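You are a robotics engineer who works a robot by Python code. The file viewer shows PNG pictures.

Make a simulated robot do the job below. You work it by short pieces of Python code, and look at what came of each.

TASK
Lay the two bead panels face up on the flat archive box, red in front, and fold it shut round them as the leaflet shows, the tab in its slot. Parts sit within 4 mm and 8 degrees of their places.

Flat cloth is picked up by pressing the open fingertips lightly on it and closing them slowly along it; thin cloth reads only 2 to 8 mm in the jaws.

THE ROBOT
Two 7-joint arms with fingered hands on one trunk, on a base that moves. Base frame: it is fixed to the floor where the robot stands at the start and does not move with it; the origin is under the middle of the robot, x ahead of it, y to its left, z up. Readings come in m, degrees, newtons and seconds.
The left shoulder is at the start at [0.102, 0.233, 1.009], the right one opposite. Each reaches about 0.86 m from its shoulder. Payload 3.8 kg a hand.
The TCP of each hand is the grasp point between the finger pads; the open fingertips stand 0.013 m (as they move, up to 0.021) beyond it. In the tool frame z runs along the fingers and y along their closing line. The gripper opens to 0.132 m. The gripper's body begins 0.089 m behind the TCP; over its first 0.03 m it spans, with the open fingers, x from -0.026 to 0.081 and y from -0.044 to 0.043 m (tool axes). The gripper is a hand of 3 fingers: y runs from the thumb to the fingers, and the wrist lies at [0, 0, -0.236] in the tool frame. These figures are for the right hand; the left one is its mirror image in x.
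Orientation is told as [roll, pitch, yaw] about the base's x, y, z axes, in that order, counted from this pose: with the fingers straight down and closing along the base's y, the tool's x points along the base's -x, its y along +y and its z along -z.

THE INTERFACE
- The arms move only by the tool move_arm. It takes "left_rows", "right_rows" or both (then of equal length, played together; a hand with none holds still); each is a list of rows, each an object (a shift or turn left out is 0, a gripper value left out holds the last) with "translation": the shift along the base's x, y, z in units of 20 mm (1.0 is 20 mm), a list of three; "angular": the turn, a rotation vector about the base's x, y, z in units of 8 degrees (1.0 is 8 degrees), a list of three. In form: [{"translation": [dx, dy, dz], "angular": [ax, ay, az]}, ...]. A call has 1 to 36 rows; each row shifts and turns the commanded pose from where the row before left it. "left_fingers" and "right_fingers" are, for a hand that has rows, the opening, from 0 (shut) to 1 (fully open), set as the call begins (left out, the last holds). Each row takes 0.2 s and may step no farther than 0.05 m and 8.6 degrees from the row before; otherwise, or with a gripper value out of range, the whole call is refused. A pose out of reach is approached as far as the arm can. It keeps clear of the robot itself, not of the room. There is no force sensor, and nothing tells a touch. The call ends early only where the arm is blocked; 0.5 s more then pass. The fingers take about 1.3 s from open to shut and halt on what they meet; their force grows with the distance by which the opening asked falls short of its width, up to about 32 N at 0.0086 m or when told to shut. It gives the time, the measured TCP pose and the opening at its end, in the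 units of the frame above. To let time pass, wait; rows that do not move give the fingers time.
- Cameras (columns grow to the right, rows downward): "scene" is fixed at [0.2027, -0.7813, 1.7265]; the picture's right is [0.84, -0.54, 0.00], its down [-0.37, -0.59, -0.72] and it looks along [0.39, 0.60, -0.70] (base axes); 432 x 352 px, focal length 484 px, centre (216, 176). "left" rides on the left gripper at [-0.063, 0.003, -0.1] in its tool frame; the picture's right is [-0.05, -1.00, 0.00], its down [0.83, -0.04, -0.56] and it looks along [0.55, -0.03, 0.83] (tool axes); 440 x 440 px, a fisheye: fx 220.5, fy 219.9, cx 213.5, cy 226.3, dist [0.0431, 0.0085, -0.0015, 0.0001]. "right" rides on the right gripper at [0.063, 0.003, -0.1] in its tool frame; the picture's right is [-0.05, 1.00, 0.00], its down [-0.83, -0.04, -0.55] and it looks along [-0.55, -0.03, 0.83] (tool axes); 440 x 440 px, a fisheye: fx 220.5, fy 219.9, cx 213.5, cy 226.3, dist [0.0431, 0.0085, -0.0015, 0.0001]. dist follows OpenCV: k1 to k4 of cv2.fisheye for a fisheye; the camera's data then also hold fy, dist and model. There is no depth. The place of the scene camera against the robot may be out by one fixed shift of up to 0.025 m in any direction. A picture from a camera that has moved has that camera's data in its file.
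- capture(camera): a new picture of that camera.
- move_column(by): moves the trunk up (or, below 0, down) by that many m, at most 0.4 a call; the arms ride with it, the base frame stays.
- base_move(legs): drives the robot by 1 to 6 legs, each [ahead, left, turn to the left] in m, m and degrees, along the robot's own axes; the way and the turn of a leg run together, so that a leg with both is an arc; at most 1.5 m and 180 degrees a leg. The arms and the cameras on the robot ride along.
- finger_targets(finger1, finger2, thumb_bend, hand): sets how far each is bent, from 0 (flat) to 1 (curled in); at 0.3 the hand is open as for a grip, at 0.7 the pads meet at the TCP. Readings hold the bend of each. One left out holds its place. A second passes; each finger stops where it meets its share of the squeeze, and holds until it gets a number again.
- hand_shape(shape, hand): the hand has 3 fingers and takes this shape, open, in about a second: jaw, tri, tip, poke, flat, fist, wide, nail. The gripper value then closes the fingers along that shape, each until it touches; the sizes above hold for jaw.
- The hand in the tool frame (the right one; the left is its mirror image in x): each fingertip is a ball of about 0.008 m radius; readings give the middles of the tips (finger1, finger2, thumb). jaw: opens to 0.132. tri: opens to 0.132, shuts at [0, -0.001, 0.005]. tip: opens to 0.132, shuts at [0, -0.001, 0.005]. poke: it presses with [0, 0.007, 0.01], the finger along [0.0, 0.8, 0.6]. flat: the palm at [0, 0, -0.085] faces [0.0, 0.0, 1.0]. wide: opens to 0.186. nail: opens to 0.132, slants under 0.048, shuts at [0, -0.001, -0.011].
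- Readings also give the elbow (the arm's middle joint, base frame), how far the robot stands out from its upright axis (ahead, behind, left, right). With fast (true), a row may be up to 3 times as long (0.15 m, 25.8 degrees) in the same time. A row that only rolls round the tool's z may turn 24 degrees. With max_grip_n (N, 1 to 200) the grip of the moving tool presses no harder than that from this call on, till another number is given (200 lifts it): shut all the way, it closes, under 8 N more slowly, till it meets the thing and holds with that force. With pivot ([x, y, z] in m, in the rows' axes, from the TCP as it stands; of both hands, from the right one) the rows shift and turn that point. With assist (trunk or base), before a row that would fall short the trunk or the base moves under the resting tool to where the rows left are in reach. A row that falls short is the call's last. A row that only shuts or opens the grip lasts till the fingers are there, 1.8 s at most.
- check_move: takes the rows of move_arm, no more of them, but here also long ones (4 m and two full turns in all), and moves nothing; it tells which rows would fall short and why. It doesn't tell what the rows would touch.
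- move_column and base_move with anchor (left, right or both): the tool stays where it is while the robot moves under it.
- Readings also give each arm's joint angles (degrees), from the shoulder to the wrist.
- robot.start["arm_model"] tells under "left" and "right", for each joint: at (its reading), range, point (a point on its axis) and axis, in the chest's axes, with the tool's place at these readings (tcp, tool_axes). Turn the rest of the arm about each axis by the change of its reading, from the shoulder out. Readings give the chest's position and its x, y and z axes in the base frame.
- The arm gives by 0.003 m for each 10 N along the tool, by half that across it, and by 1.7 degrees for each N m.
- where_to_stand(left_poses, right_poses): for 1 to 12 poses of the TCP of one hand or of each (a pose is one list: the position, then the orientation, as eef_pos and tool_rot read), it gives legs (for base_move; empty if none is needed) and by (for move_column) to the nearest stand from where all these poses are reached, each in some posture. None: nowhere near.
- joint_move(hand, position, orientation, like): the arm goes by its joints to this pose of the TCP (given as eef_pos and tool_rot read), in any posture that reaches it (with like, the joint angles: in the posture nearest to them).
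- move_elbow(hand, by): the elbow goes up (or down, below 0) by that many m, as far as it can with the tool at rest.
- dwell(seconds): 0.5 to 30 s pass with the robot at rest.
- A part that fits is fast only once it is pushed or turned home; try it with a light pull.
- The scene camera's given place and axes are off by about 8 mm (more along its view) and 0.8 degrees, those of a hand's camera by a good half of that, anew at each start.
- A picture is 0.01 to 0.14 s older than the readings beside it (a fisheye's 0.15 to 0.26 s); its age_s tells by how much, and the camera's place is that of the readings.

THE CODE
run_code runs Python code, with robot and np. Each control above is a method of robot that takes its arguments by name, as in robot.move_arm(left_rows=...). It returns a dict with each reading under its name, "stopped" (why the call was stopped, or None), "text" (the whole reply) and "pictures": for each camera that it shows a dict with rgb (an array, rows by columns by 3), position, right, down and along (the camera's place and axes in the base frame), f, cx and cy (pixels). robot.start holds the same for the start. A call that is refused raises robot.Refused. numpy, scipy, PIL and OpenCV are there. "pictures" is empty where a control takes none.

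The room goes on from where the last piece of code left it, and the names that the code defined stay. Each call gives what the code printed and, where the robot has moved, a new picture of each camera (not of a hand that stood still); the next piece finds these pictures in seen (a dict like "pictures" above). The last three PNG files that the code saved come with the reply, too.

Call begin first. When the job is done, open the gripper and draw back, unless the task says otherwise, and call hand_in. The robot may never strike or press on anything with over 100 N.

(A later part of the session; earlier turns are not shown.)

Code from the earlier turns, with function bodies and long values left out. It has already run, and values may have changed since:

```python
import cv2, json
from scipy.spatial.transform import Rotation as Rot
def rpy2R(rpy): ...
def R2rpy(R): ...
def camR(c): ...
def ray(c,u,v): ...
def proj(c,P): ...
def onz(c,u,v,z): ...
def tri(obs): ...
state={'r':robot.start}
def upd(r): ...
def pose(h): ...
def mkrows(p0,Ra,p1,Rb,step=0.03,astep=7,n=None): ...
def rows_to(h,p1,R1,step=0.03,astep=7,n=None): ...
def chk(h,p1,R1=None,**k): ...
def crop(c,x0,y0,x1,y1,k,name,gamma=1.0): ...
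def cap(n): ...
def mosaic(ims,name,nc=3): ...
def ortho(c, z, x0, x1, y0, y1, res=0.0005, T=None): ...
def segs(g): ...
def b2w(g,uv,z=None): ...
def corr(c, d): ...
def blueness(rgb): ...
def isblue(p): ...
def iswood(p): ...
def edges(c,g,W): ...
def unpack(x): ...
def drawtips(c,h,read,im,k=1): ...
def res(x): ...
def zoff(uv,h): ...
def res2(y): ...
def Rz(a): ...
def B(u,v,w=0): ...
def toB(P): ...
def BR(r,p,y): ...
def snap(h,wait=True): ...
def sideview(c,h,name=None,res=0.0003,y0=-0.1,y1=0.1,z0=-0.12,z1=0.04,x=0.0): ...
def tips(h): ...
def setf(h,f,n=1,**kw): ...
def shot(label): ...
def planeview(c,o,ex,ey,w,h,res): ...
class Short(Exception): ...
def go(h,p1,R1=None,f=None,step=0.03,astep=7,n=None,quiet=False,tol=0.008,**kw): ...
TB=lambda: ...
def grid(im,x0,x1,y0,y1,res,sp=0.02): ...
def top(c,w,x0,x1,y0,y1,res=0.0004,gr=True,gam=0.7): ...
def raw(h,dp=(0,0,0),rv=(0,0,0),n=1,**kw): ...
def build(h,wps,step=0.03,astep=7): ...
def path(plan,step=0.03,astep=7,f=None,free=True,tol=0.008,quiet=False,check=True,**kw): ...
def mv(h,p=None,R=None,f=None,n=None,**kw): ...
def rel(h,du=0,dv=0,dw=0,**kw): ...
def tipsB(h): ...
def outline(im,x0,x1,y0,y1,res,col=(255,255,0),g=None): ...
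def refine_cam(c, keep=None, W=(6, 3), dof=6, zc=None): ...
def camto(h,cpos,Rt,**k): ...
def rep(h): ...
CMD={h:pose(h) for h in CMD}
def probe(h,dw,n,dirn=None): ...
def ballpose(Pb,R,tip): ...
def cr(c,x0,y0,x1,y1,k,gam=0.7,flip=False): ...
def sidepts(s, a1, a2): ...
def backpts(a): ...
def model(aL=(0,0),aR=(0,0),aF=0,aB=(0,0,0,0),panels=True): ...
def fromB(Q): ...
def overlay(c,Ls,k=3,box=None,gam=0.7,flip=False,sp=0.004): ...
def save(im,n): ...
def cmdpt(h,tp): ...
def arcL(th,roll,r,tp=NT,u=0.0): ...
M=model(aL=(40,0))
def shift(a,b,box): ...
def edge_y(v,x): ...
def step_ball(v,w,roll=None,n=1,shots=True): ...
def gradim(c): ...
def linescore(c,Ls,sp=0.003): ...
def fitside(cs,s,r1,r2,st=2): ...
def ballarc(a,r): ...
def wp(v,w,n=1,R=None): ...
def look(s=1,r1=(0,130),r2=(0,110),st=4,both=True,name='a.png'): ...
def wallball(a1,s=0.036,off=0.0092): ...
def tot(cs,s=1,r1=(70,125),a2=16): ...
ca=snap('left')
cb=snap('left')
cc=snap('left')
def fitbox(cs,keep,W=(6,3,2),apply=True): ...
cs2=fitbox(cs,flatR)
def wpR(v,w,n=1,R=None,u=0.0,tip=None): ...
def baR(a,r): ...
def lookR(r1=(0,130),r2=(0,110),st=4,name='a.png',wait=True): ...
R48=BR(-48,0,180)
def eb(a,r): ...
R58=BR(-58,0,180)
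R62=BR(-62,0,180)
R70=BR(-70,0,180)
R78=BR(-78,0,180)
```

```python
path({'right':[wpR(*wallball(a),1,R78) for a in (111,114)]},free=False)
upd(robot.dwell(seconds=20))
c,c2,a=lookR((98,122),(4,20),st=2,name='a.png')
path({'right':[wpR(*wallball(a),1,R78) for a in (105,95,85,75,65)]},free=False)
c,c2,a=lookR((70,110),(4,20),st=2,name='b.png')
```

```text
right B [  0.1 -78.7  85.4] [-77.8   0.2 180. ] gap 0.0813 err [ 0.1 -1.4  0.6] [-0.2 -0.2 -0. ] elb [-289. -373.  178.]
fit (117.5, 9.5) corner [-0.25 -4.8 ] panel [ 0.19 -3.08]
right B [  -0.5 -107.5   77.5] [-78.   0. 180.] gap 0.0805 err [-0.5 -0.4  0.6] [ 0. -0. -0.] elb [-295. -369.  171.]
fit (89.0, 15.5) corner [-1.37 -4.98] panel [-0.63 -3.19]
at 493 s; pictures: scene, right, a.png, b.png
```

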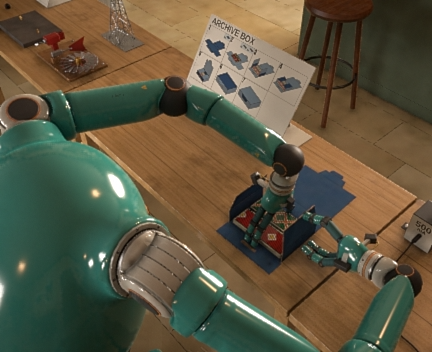

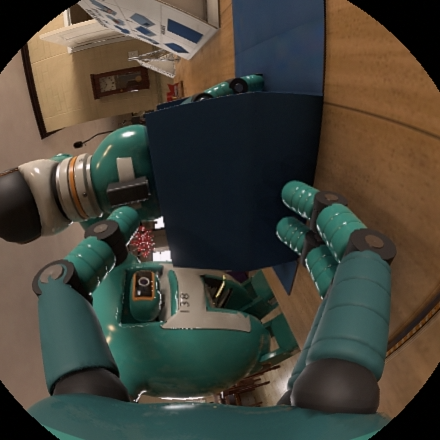

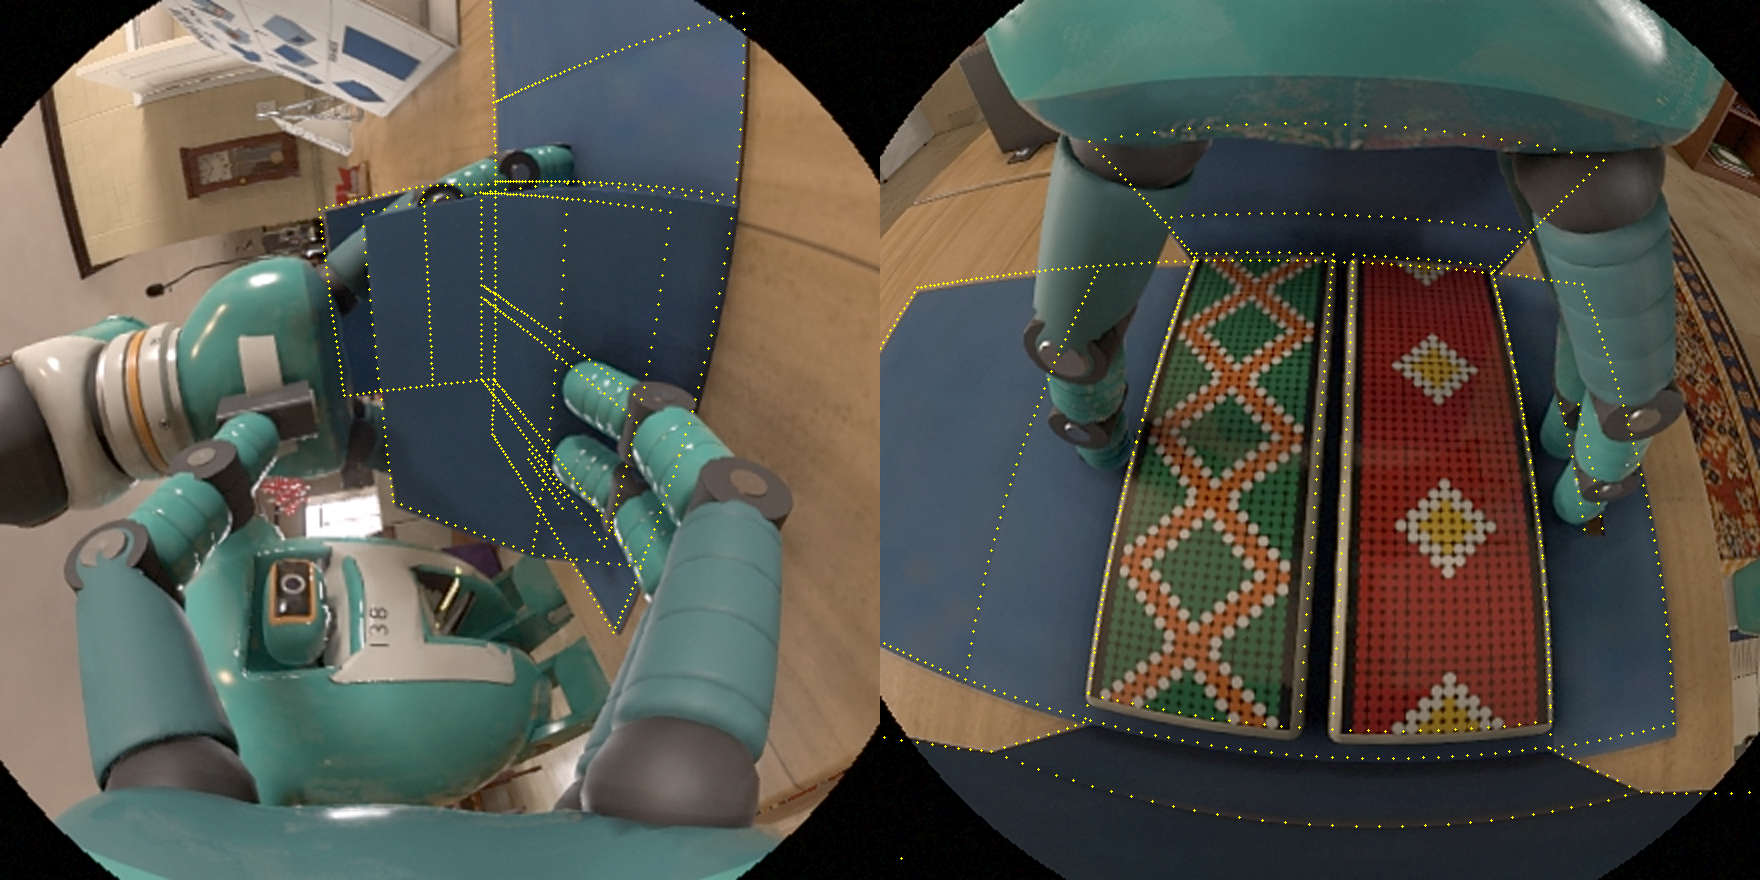

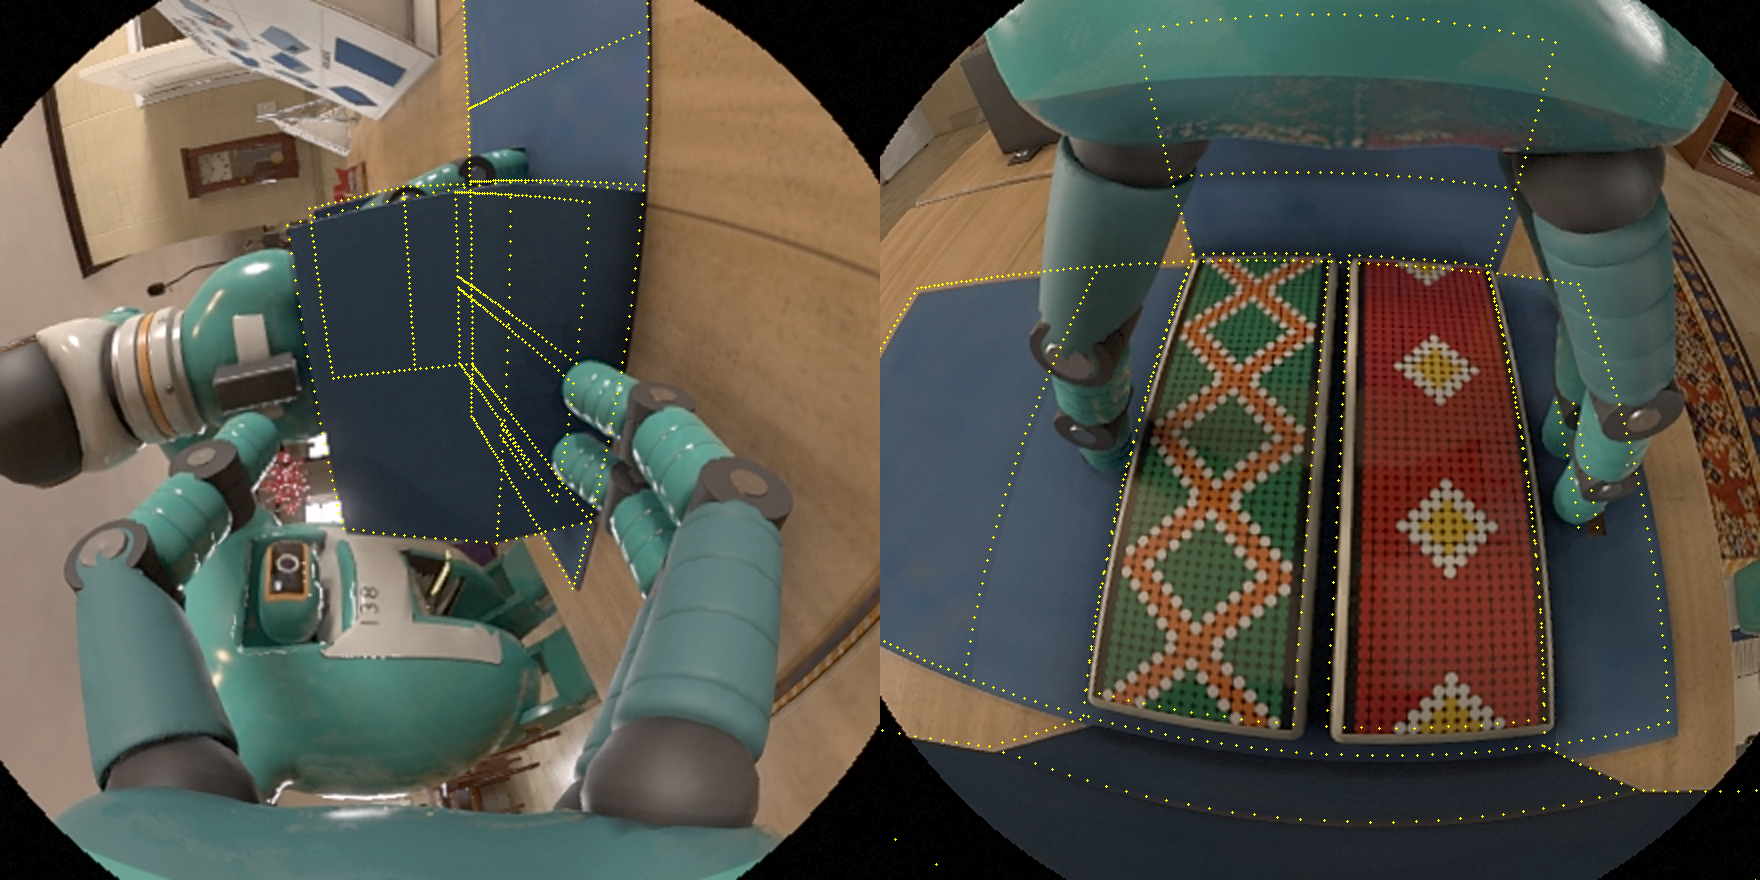

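```python
path({'right':[wpR(0.14,0.045,2,R78),wpR(0.2,0.09,3,R62),wpR(0.24,0.13,3,BR(-30,0,180))]})
rel('left',dw=0.012,step=0.005,free=False)
rel('left',dv=-0.005,dw=0.13,step=0.02)
ca=snap('left')
mv('left',B(0.0,0.0,0.16),BR(0,-10,0))
cb=snap('left')
mv('left',B(0.04,0.0,0.16),BR(0,10,0))
cc=snap('left')
flatFB=[0,1,2,3]+list(range(14,32))
cs2=fitbox([ca,cb,cc],[0,1]+list(range(14,32)))
aL=fitside(cs2,1,(78,100),(4,26),2); aR=fitside(cs2,-1,(78,100),(4,26),2); print(aL,aR)
M=model(aL=aL,aR=aR)
save(np.hstack([overlay(cs2[1],M,3,(60,30,380,300)),overlay(cs2[2],M,3,(60,30,380,300))]),'a.png')
save(top(cs2[1],0.0135,-0.08,0.08,-0.12,0.12,0.0002),'b.png')
```

```text
Traceback (most recent call last):
  File "code70", line 2, in <module>
    path({'right':[wpR(0.14,0.045,2,R78),wpR(0.2,0.09,3,R62),wpR(0.24,0.13,3,BR(-30,0,180))]})
    ~~~~^^^^^^^^^^^^^^^^^^^^^^^^^^^^^^^^^^^^^^^^^^^^^^^^^^^^^^^^^^^^^^^^^^^^^^^^^^^^^^^^^^^^^^
  File "code27", line 26, in path
    r=upd(robot.move_arm(**a,**kw))
          ~~~~~~~~~~~~~~^^^^^^^^^^
Refused: row 6 steps farther than a row can; nothing moved
at 493 s; pictures: scene
```

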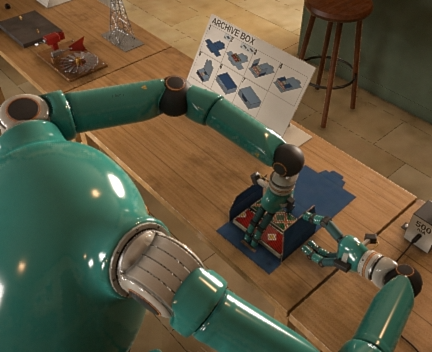

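```python
_mk=mkrows
def mkrows(p0,Ra,p1,Rb,step=0.03,astep=7,n=None):
    if n is not None:
        dp=np.linalg.norm(np.asarray(p1,float)-p0); an=np.linalg.norm(Rot.from_matrix(Rb@Ra.T).as_rotvec(degrees=True))
        n=max(n,int(np.ceil(dp/0.045)),int(np.ceil(an/8.3)))
    return _mk(p0,Ra,p1,Rb,step,astep,n)
path({'right':[wpR(0.14,0.045,2,R78),wpR(0.2,0.09,3,R62),wpR(0.24,0.13,3,BR(-30,0,180))]})
rel('left',dw=0.012,step=0.005,free=False)
rel('left',dv=-0.005,dw=0.13,step=0.02)
ca=snap('left')
mv('left',B(0.0,0.0,0.16),BR(0,-10,0))
cb=snap('left')
mv('left',B(0.04,0.0,0.16),BR(0,10,0))
cc=snap('left')
cs2=fitbox([ca,cb,cc],[0,1]+list(range(14,32)))
aL=fitside(cs2,1,(78,100),(4,26),2); aR=fitside(cs2,-1,(78,100),(4,26),2); print(aL,aR)
M=model(aL=aL,aR=aR)
save(np.hstack([overlay(cs2[1],M,3,(60,30,380,300)),overlay(cs2[2],M,3,(60,30,380,300))]),'a.png')
save(top(cs2[1],0.0135,-0.08,0.08,-0.12,0.12,0.0002),'b.png')
```

```text
right B [  -0.1 -201.   158.9] [ -30.     0.  -179.8] gap 0.0805 err [-0.1  0.6  1. ] [0.  0.  0.2] elb [-284. -403.  323.]
left B [-2.2  3.  22.8] [ 0.  -6.  90.1] gap 0.1311 err [-1.7  0.2  1.3] [0. 0. 0.] elb [-76. 264. 315.]
left B [ -2.6  -2.7 151.7] [ 0.  -5.9 90.1] gap 0.131 err [-2.1 -0.5  0.2] [-0.1 -0.   0. ] elb [-84. 260. 391.]
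left B [  0.    1.2 160. ] [-0.1 -9.8 -0.3] gap 0.131 err [0.  1.2 0. ] [-0.1  0.2 -0.4] elb [-70. 297. 393.]
left B [ 39.6  -1.2 160.2] [-0.2  9.7 -0.1] gap 0.131 err [-0.4 -1.2  0.2] [-0.2 -0.3 -0.1] elb [-83. 247. 367.]
fitbox [88, 68, 59] shift [-1.8  2. ] yaw -0.0
(87.0, 20.0) (89.5, 13.5)
at 504 s; pictures: scene, right, left, a.png, b.png
```

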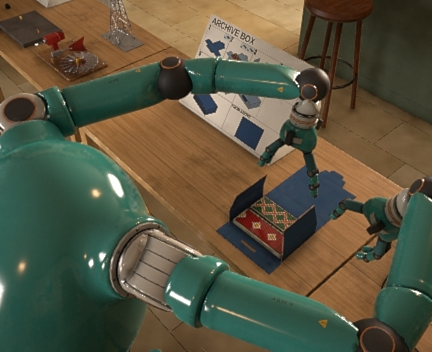

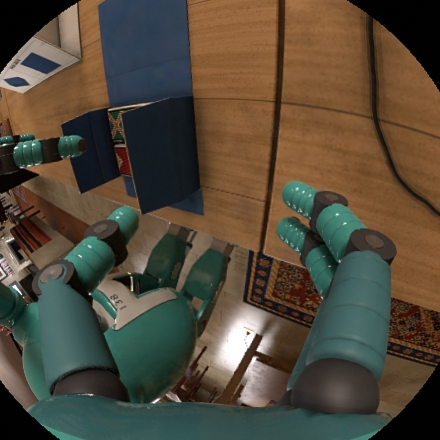

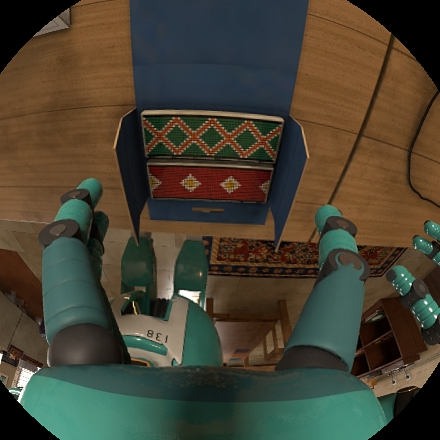

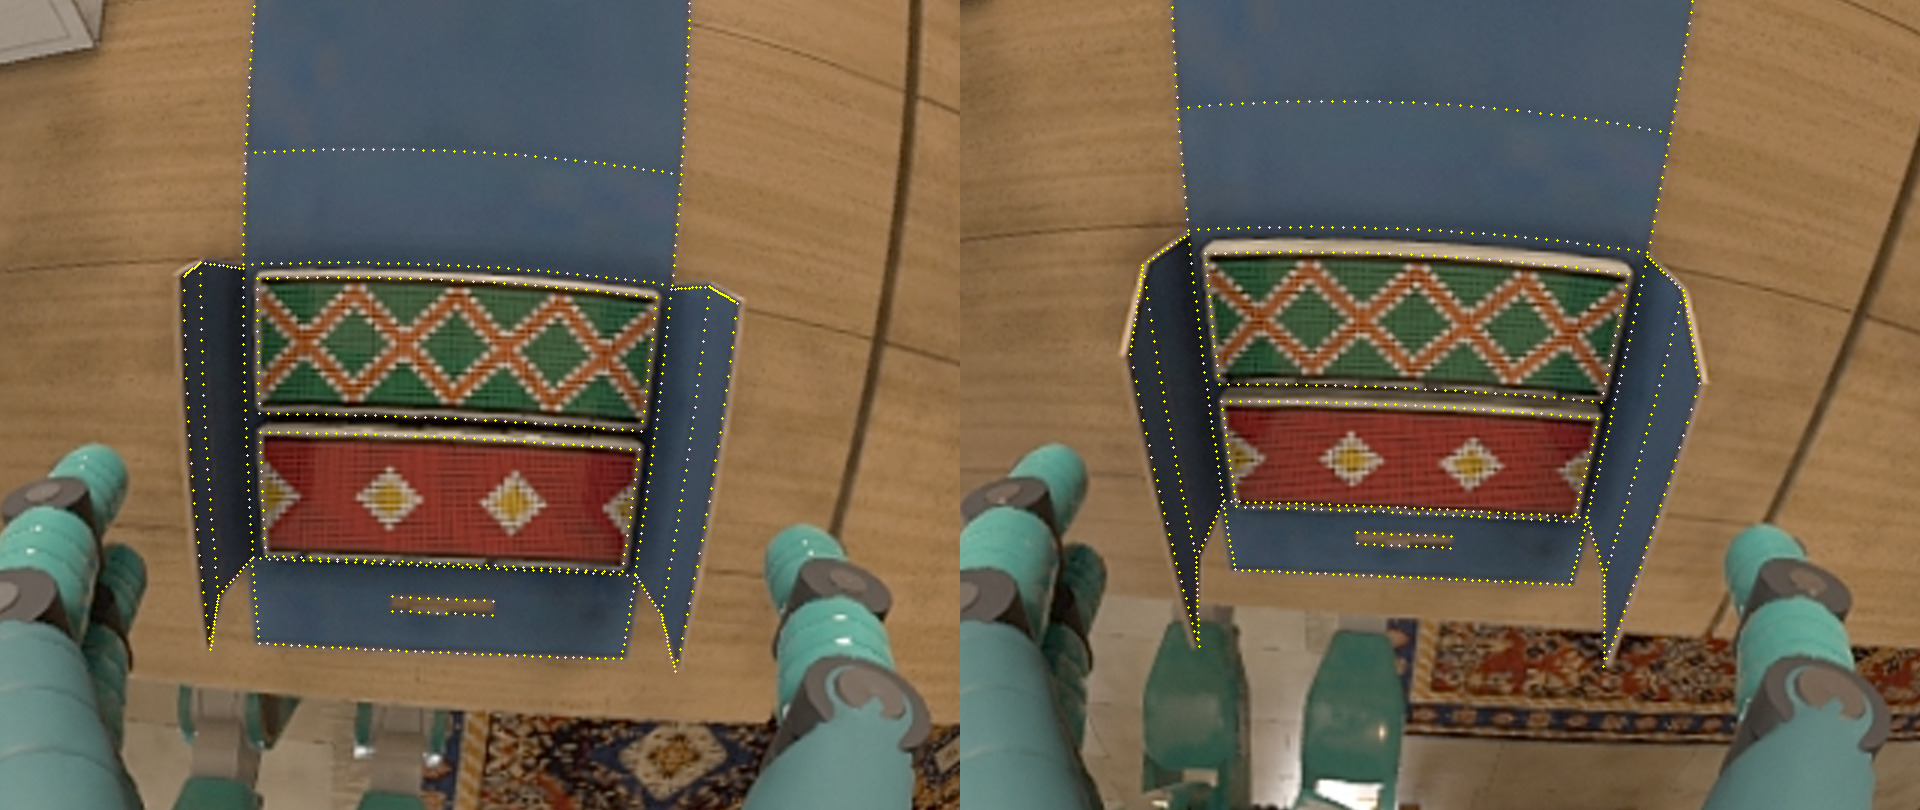

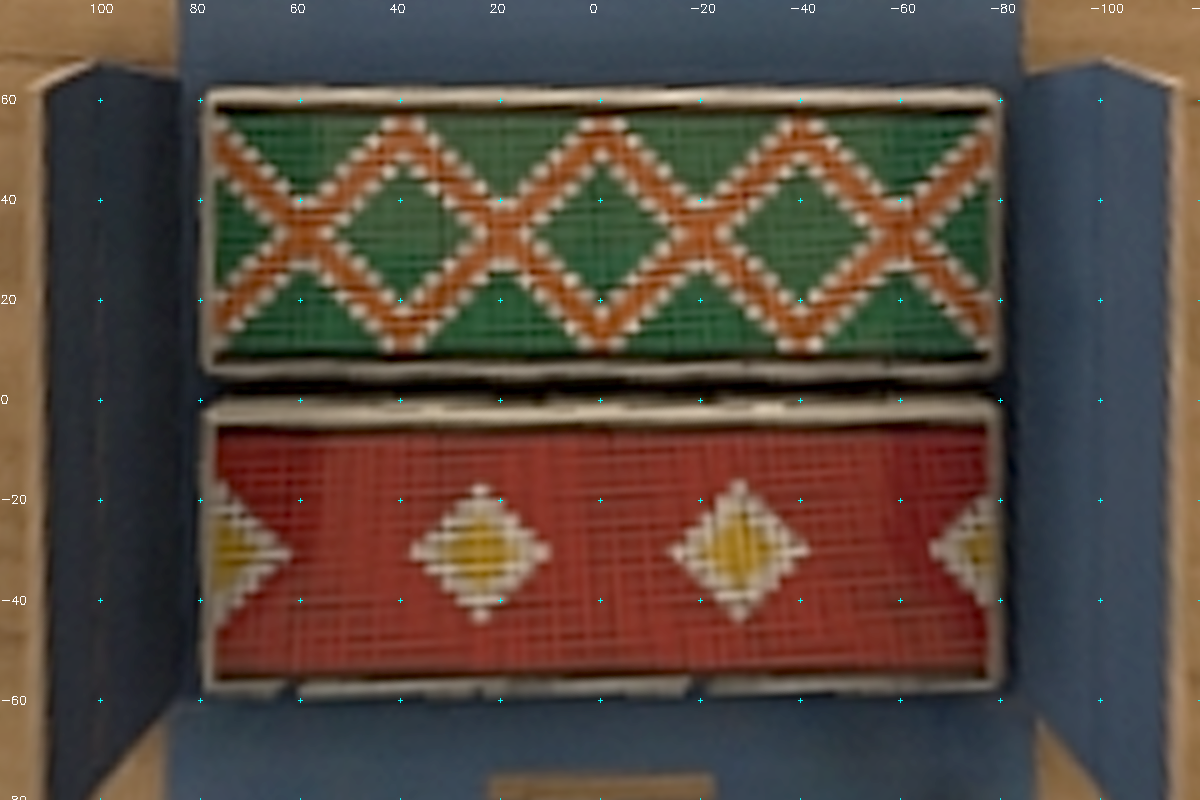

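```python
mv('right',B(-0.02,-0.25,0.16),BR(0,0,-100),f=1.0)
mv('right',B(-0.06,-0.25,0.14),BR(0,0,0))
for p_,o_ in [((-0.12,-0.03,0.09),(0,-30,5)),((-0.12,-0.03,0.09),(0,-20,5)),((-0.12,-0.05,0.09),(0,-30,25)),((-0.13,-0.04,0.07),(0,-30,15)),((-0.13,-0.04,0.08),(0,-10,15))]:
    print(p_,o_,robot.check_move(right_rows=build('right',[(B(-0.13,-0.2,0.12),BR(0,-10,10)),(B(*p_),BR(*o_))])[0])['text'].split('\n')[0])
```

```text
right B [ -20.2 -249.5  159.1] [ -0.2  -0.1 -99.9] gap 0.1305 err [-0.2  0.5 -0.9] [-0.1  0.2  0.1] elb [-268. -397.  329.]
right B [ -58.7 -249.3  139. ] [-0.2  0.   0.1] gap 0.1305 err [ 1.3  0.7 -1. ] [-0.2 -0.   0.1] elb [-313. -406.  354.]
(-0.12, -0.03, 0.09) (0, -30, 5) right hand would fall short: row 5, 6, 7, 8, 9 (row 5: joint 4 at its end (1 is at the shoulder); short by 0.017 m and 2.0 degrees; the last pose is in reach with the trunk moved by 0.1 m; with assist the robot looks for a place from which the rows are in reach)
(-0.12, -0.03, 0.09) (0, -20, 5) right hand would fall short: row 6, 7, 8, 9 (row 6: joint 1, 4 at its end (1 is at the shoulder); short by 0.019 m and 1.0 degrees; the last pose is in reach with the trunk moved by 0.05 m; with assist the robot looks for a place from which the rows are in reach)
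(-0.12, -0.05, 0.09) (0, -30, 25) right hand would fall short: row 5, 6, 7, 8, 9 (row 5: joint 4 at its end (1 is at the shoulder); short by 0.007 m and 1.0 degrees; the last pose is in reach with the trunk moved by 0.1 m; with assist the robot looks for a place from which the rows are in reach)
(-0.13, -0.04, 0.07) (0, -30, 15) right hand would fall short: row 5, 6, 7, 8, 9 (row 5: joint 4 at its end (1 is at the shoulder); short by 0.017 m and 2.0 degrees; the last pose is in reach with the trunk moved by 0.1 m; with assist the robot looks for a place from which the rows are in reach)
(-0.13, -0.04, 0.08) (0, -10, 15) every row is in reach
at 510 s; pictures: scene, right
```

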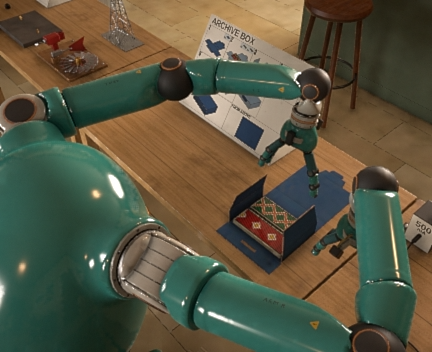

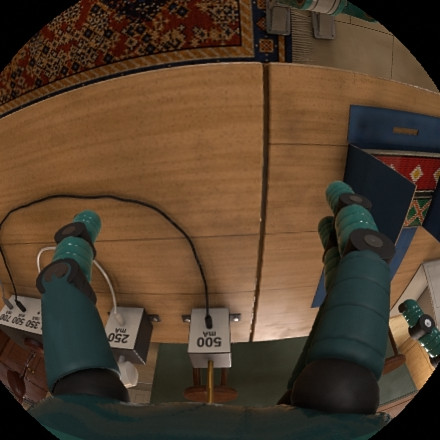

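```python
r=upd(robot.base_move(legs=[[-0.10,-0.08,0]])); CMD={h:pose(h) for h in CMD}; rep('left'); rep('right'); print(r['robot x, y, heading'])
mv('left',B(0.0,0.0,0.16),BR(0,-10,0)); cb=snap('left')
mv('left',B(0.02,0.0,0.14),BR(0,0,0)); cc=snap('left')
path({'right':[(B(-0.15,-0.2,0.12),BR(0,-10,5)),(B(-0.15,0.0,0.10),BR(0,-25,0))]})
cd=snap('right')
cs2=fitbox([cb,cc,cd],[0,1]+list(range(14,32)))
aL=fitside(cs2,1,(78,100),(4,26),2); aR=fitside(cs2,-1,(78,100),(4,26),2); print(aL,aR)
M=model(aL=aL,aR=aR)
save(np.hstack([overlay(cs2[1],M,2),overlay(cs2[2],M,2,flip=True)]),'a.png')
chk_=robot.check_move(right_rows=build('right',[(B(-0.125,0,0.06),BR(0,-45,0))])[0])['text']; print(chk_)
```

```text
left B [-59.6 -80.2 160.2] [0.3 9.9 0.1] gap 0.131 err [0. 0. 0.] [0. 0. 0.] elb [-183.  169.  369.]
right B [-160.6 -328.4  138.5] [-0.2  0.   0.1] gap 0.1305 err [0. 0. 0.] [0. 0. 0.] elb [-411. -489.  353.]
[0.1618, -0.2458, 9.8]
left B [ -1.5   0.6 158.4] [ -0.4 -10.    0.1] gap 0.131 err [-1.5  0.6 -1.6] [-0.4 -0.  -0. ] elb [-162.  275.  382.]
left B [ 20.2  -1.6 141.1] [-0.1  0.3  0.1] gap 0.131 err [ 0.2 -1.6  1.1] [-0.1  0.3  0.1] elb [-163.  236.  364.]
right B [-150.1    3.1  101.5] [ -0.3 -25.   -0. ] gap 0.1305 err [-0.1  3.1  1.5] [-0.3  0.  -0.2] elb [-185. -286.  297.]
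fitbox [66, 59, 55] shift [ 0.6 -0.2] yaw 0.04
(87.0, 20.0) (90.0, 13.0)
every row is in reach
right fingertips at the last pose, as now bent (base frame): [[0.595, -0.15, 0.808], [0.611, -0.147, 0.825], [0.631, -0.295, 0.817]]
at 518 s; pictures: scene, right, left, a.png
```

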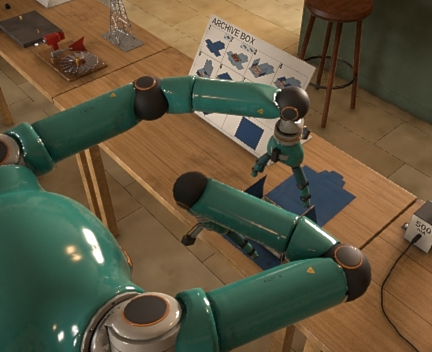

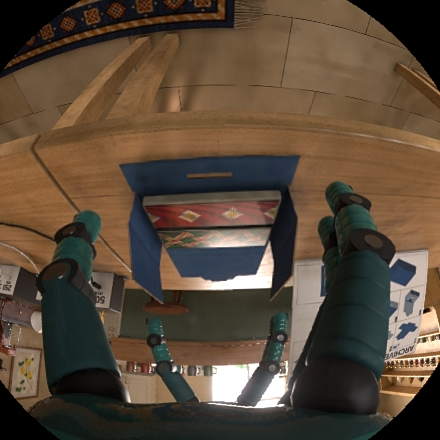

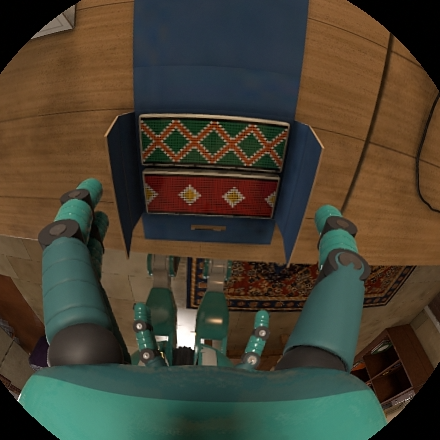

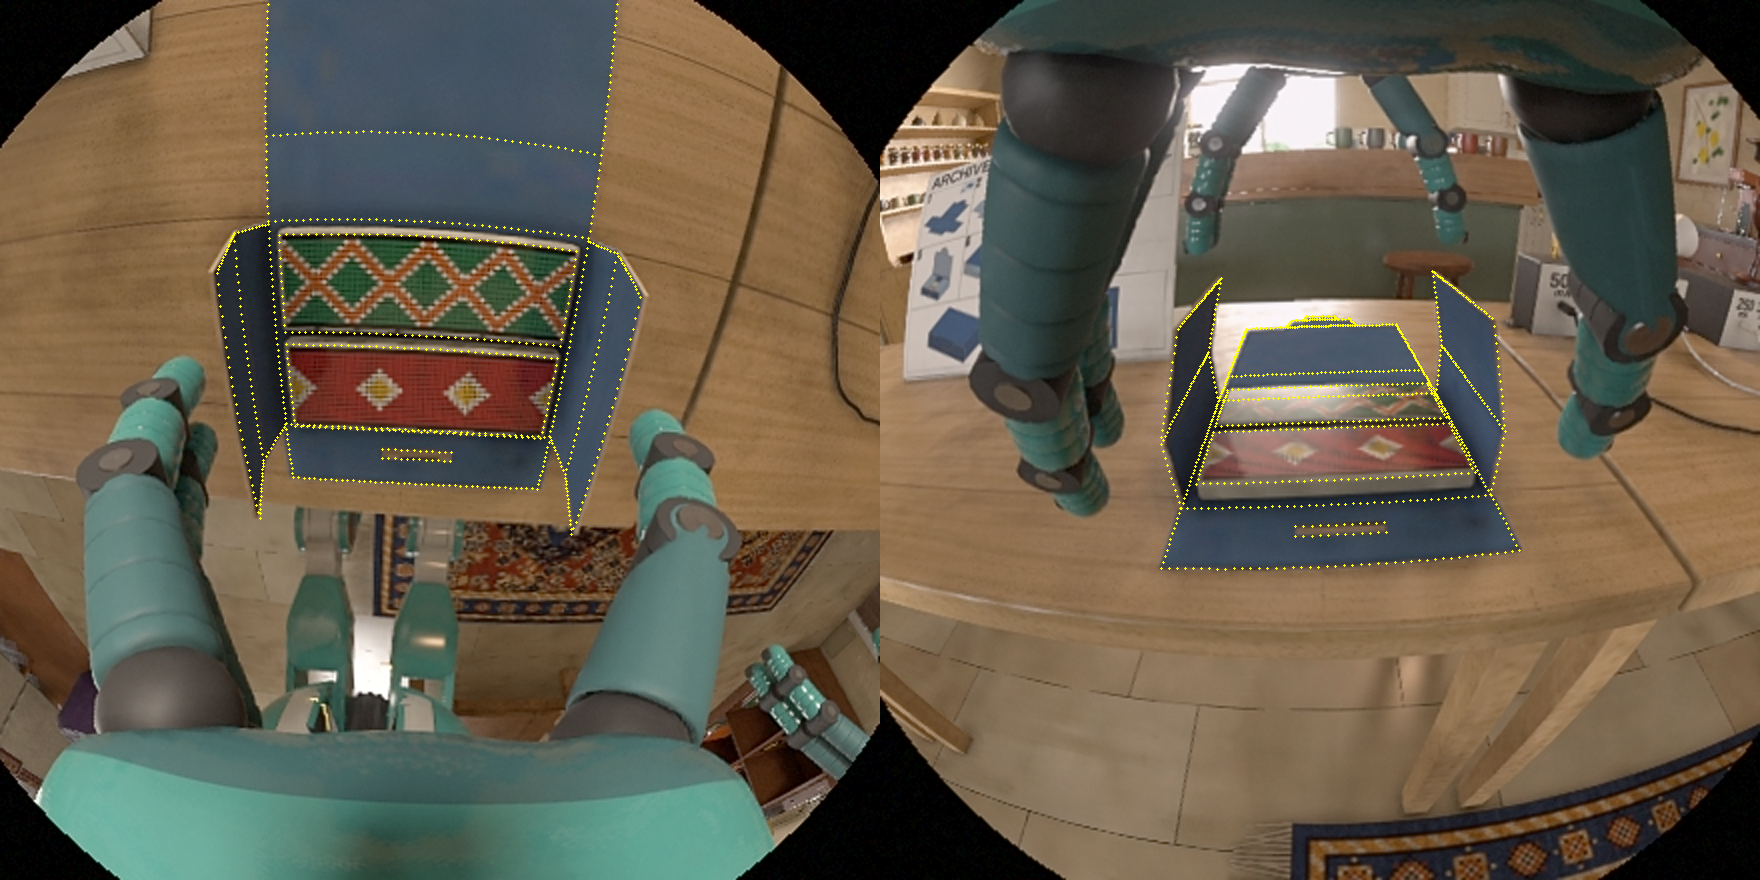

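```python
upd(robot.hand_shape(shape='wide',hand='right'))
mv('right',B(-0.10,0,0.05),BR(0,-48,0))
RV=BR(0,0,0)
mv('left',B(0.0,0.0,0.125),RV)
mv('left',B(0.0,0.0,0.121),RV)
def front(c,u,res=0.0002,v1=0.12,w0=-0.01,w1=0.13,v0=None):
    v0=-v1 if v0 is None else v0
    vs=np.arange(v1,v0,-res); ws=np.arange(w1,w0,-res); Wm,V=np.meshgrid(ws,vs,indexing='ij')
    uv=proj(c,fromB(np.stack([np.full_like(V,u),V,Wm],-1))).astype(np.float32)
    im=cv2.remap(c['rgb'],uv[...,0],uv[...,1],cv2.INTER_CUBIC); im=(255*(im/255.)**0.6).astype(np.uint8)
    return grid(im,w0,w1,v0,v1,res)
c=snap('right'); c2=snap('left',False); print(tipsB('left')*1000)
save(front(c,-0.06),'a.png'); save(front(c,0.0),'b.png')
```

```text
right B [-99.4   0.7  50.4] [  0.1 -47.9   0.2] gap 0.1858 err [0.6 0.7 0.4] [0.1 0.1 0.3] elb [-192. -283.  250.]
left B [  0.1  -0.  124.4] [ 0.2  0.  -0.1] gap 0.131 err [ 0.1 -0.  -0.6] [ 0.2 -0.  -0.1] elb [-162.  249.  356.]
left B [  0.2  -0.1 120.8] [ 0.2  0.  -0.1] gap 0.131 err [ 0.2 -0.1 -0.2] [ 0.2 -0.  -0.1] elb [-159.  250.  354.]
[[ 12.8479  74.6209 115.5608]
 [-11.8527  74.2527 116.5594]
 [  0.3342 -74.7647 116.2393]]
at 522 s; pictures: scene, right, left, a.png, b.png
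```

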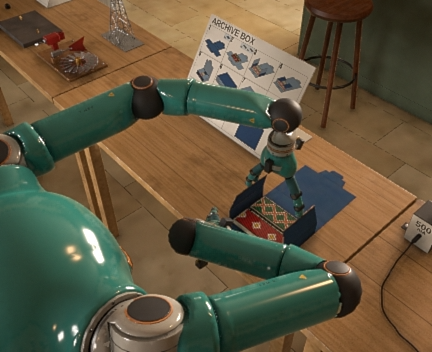

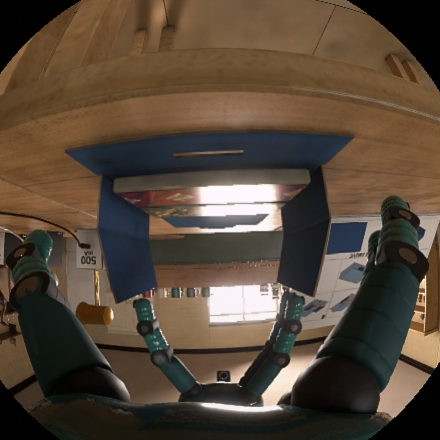

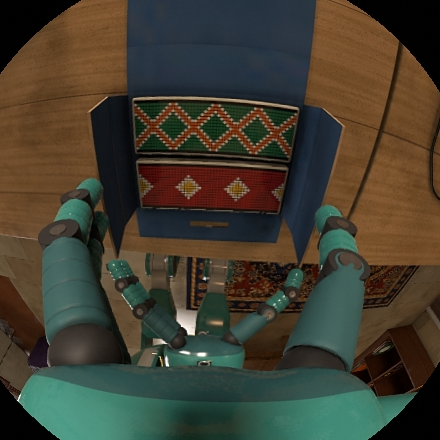

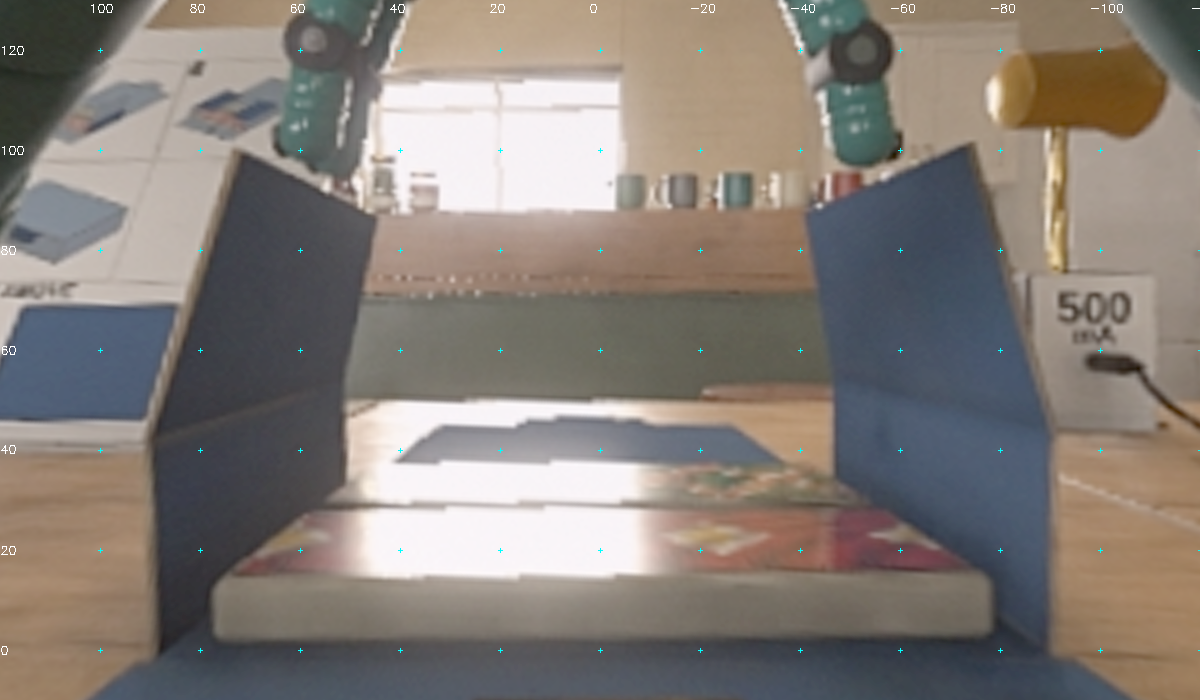

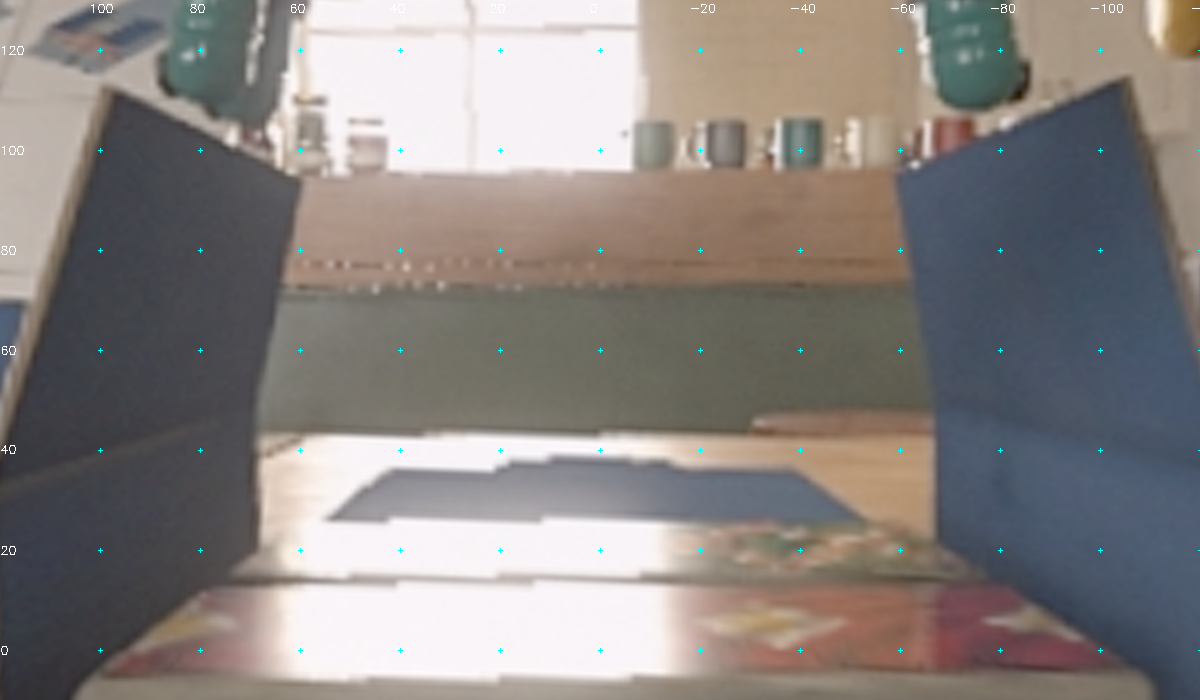

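```python
def tip2(a1,a2):
    q=sidepts(1,a1,a2)[2]; return q[1],q[2]
def jawto(y,w,n=1,vc=0.0,u=0.0,quiet=True):
    f=float(np.clip((y-0.008)/0.066,0,1))
    kw={}
    if abs(f-state.get('lf',-1))>0.03: kw['f']=f; state['lf']=f
    mv('left',B(u,vc,w+0.005),RV,n=n,free=False,quiet=quiet,**kw)
state['lf']=1.0
jawto(0.074,0.110,2)
ims=[]
for a1,a2 in [(91,22),(93,28),(95,34),(97,41),(98,48)]:
    v,w=tip2(a1,a2); jawto(v+0.001,w+0.008,2)
    print(a1,a2,round(v,4),round(w,4),(tipsB('left')[:,1:]*1000).round(1).tolist())
    c=snap('right',False); ims.append(front(c,-0.06,0.0004))
mosaic(ims,'a.png',3)
```

```text
91 22 0.064 0.1 [[66.9, 108.4], [65.9, 107.6], [-66.8, 109.0]]
93 28 0.0549 0.0961 [[49.9, 103.4], [49.4, 103.4], [-46.4, 103.6]]
95 34 0.0465 0.0911 [[43.0, 101.6], [43.6, 101.9], [-41.5, 102.5]]
97 41 0.0381 0.0844 [[37.1, 95.0], [36.4, 94.7], [-32.2, 96.6]]
98 48 0.0321 0.0776 [[29.1, 86.0], [29.4, 85.6], [-27.1, 87.5]]
at 529 s; pictures: scene, left, a.png
```

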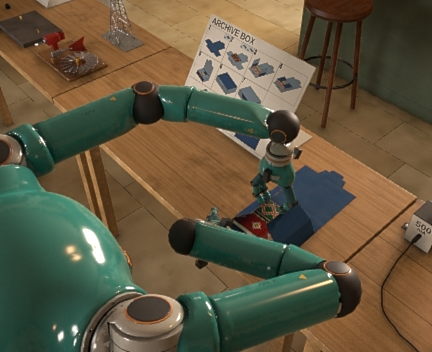

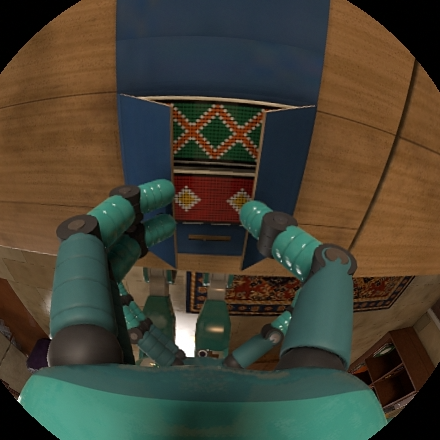

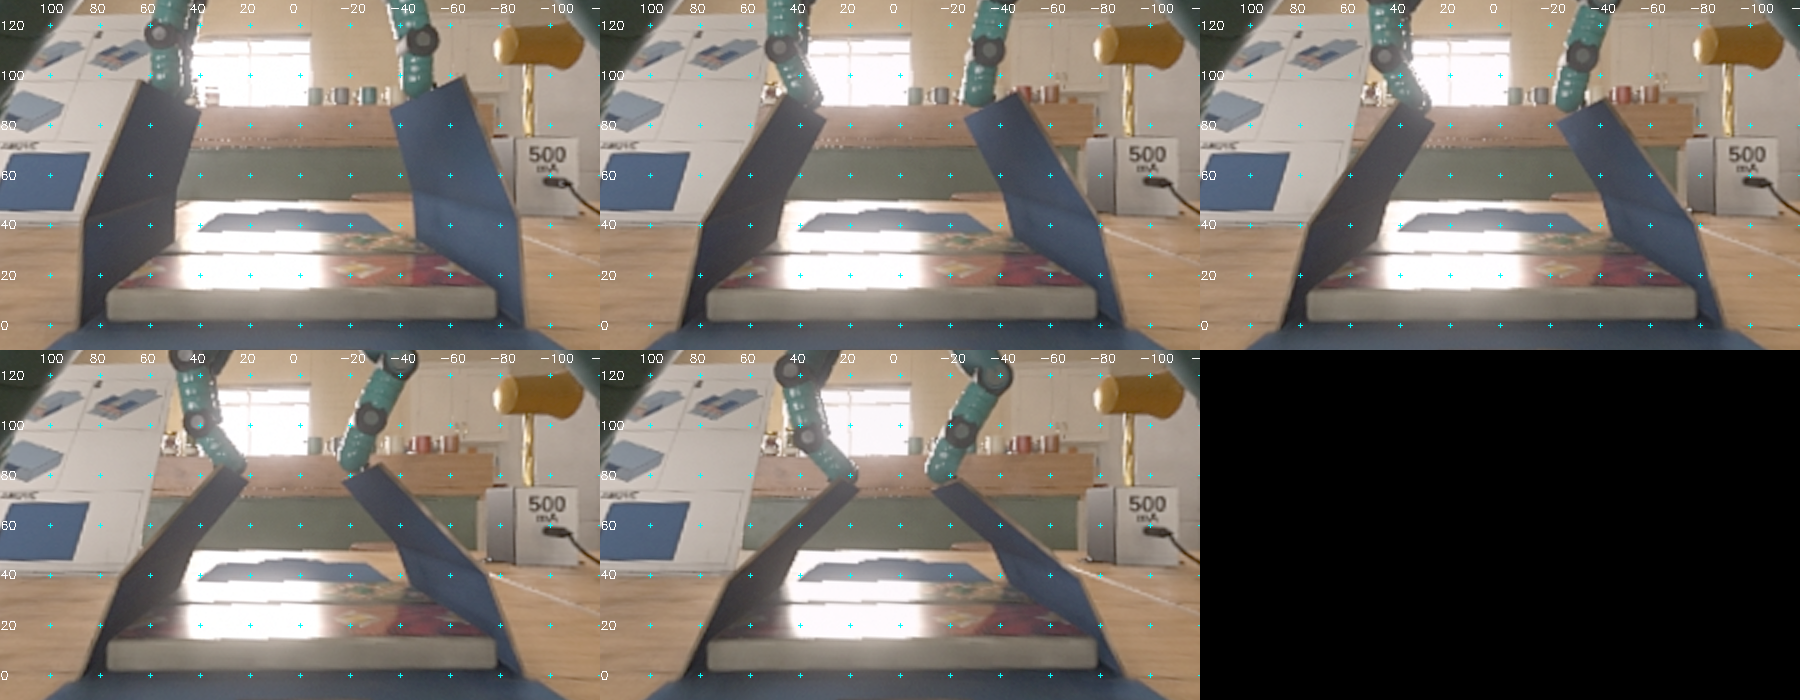

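```python
ims=[]
for w in (0.080,0.074,0.067,0.060,0.052,0.045):
    jawto(0.0331,w,2)
    print(w,(tipsB('left')[:,1:]*1000).round(1).tolist())
    c=snap('right',False); ims.append(front(c,-0.06,0.0004))
mosaic(ims,'a.png',3)
```

```text
0.08 [[28.9, 82.0], [29.0, 81.1], [-28.7, 82.5]]
0.074 [[28.6, 75.8], [28.8, 74.9], [-27.6, 75.6]]
0.067 [[32.6, 70.6], [32.1, 68.3], [-30.5, 71.1]]
0.06 [[32.7, 62.8], [34.1, 61.5], [-30.4, 63.4]]
0.052 [[32.0, 55.1], [31.4, 54.6], [-31.0, 55.6]]
0.045 [[31.9, 47.2], [32.4, 45.6], [-31.2, 47.7]]
at 534 s; pictures: scene, left, a.png
```

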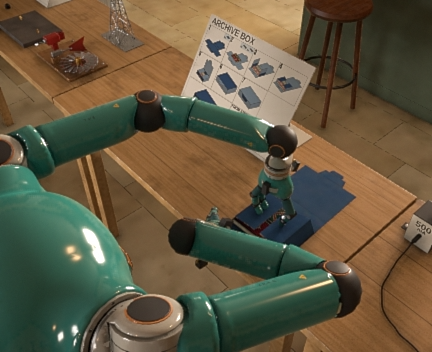

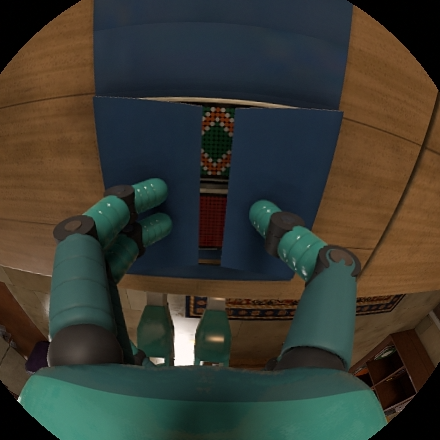

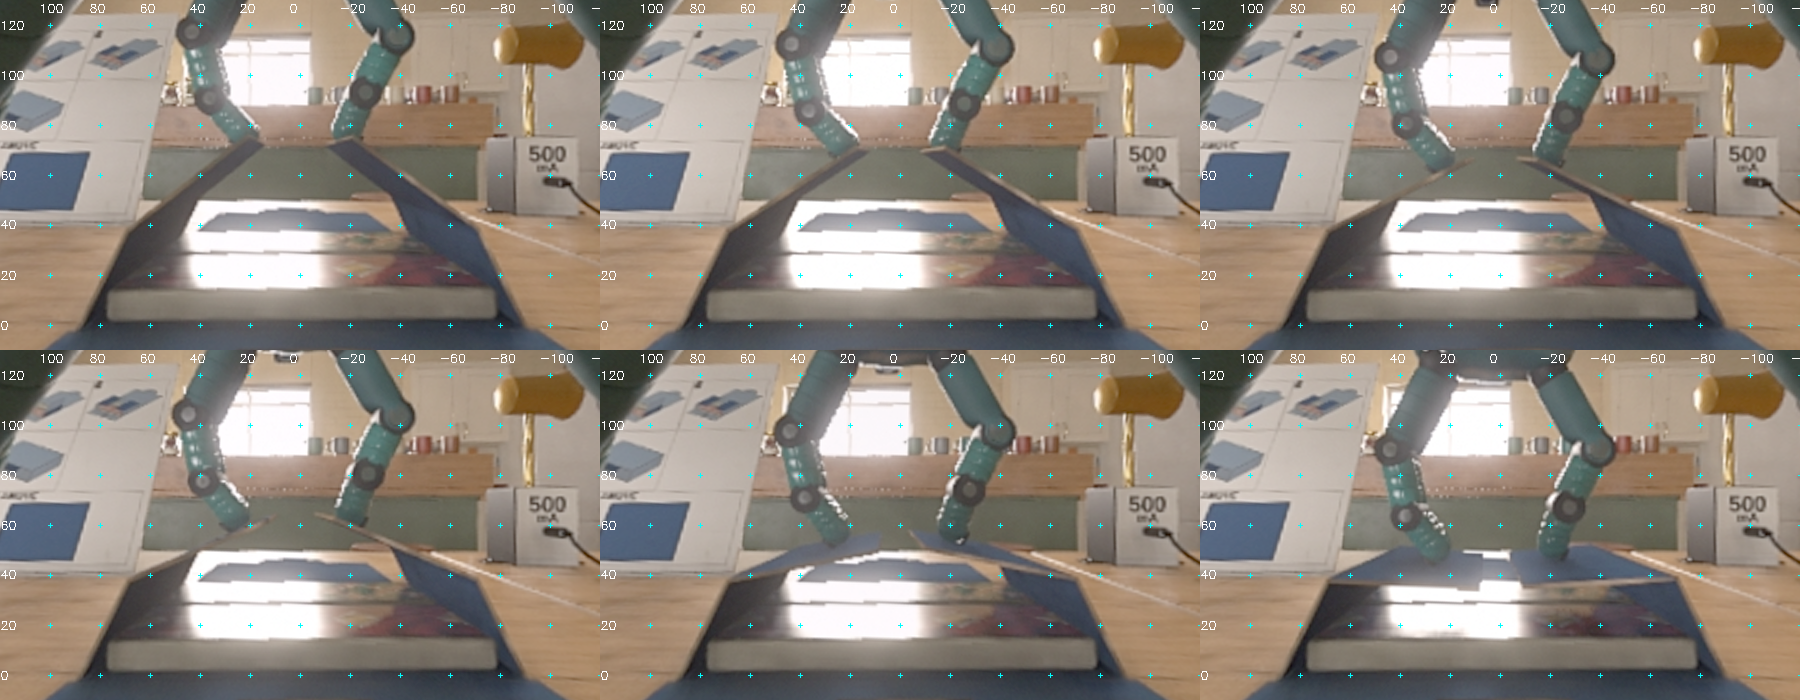

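```python
ims=[]
def st(y,w,n=1):
    jawto(y,w,n); print(y,w,state['r']['t'],(tipsB('left')[:,1:]*1000).round(1).tolist())
    c=snap('right',False); ims.append(front(c,-0.06,0.0004)); return c
st(0.0331,0.036,2); st(0.041,0.036); st(0.049,0.036)
st(0.049,0.06,2); st(0.049,0.10,3); c=st(0.049,0.11,2)
mosaic(ims,'a.png',3)
```

```text
0.0331 0.036 534.5 [[33.8, 38.2], [32.4, 38.4], [-32.0, 39.3]]
0.041 0.036 535.8 [[42.2, 38.6], [42.2, 38.1], [-42.4, 39.2]]
0.049 0.036 537.4 [[52.2, 39.3], [51.2, 38.6], [-53.2, 39.1]]
0.049 0.06 538.2 [[44.6, 60.8], [45.6, 60.2], [-43.7, 61.1]]
0.049 0.1 539.4 [[49.7, 100.1], [47.5, 100.2], [-49.6, 100.7]]
0.049 0.11 540.2 [[50.2, 109.6], [48.1, 109.7], [-49.0, 110.4]]
at 540 s; pictures: scene, left, a.png
```

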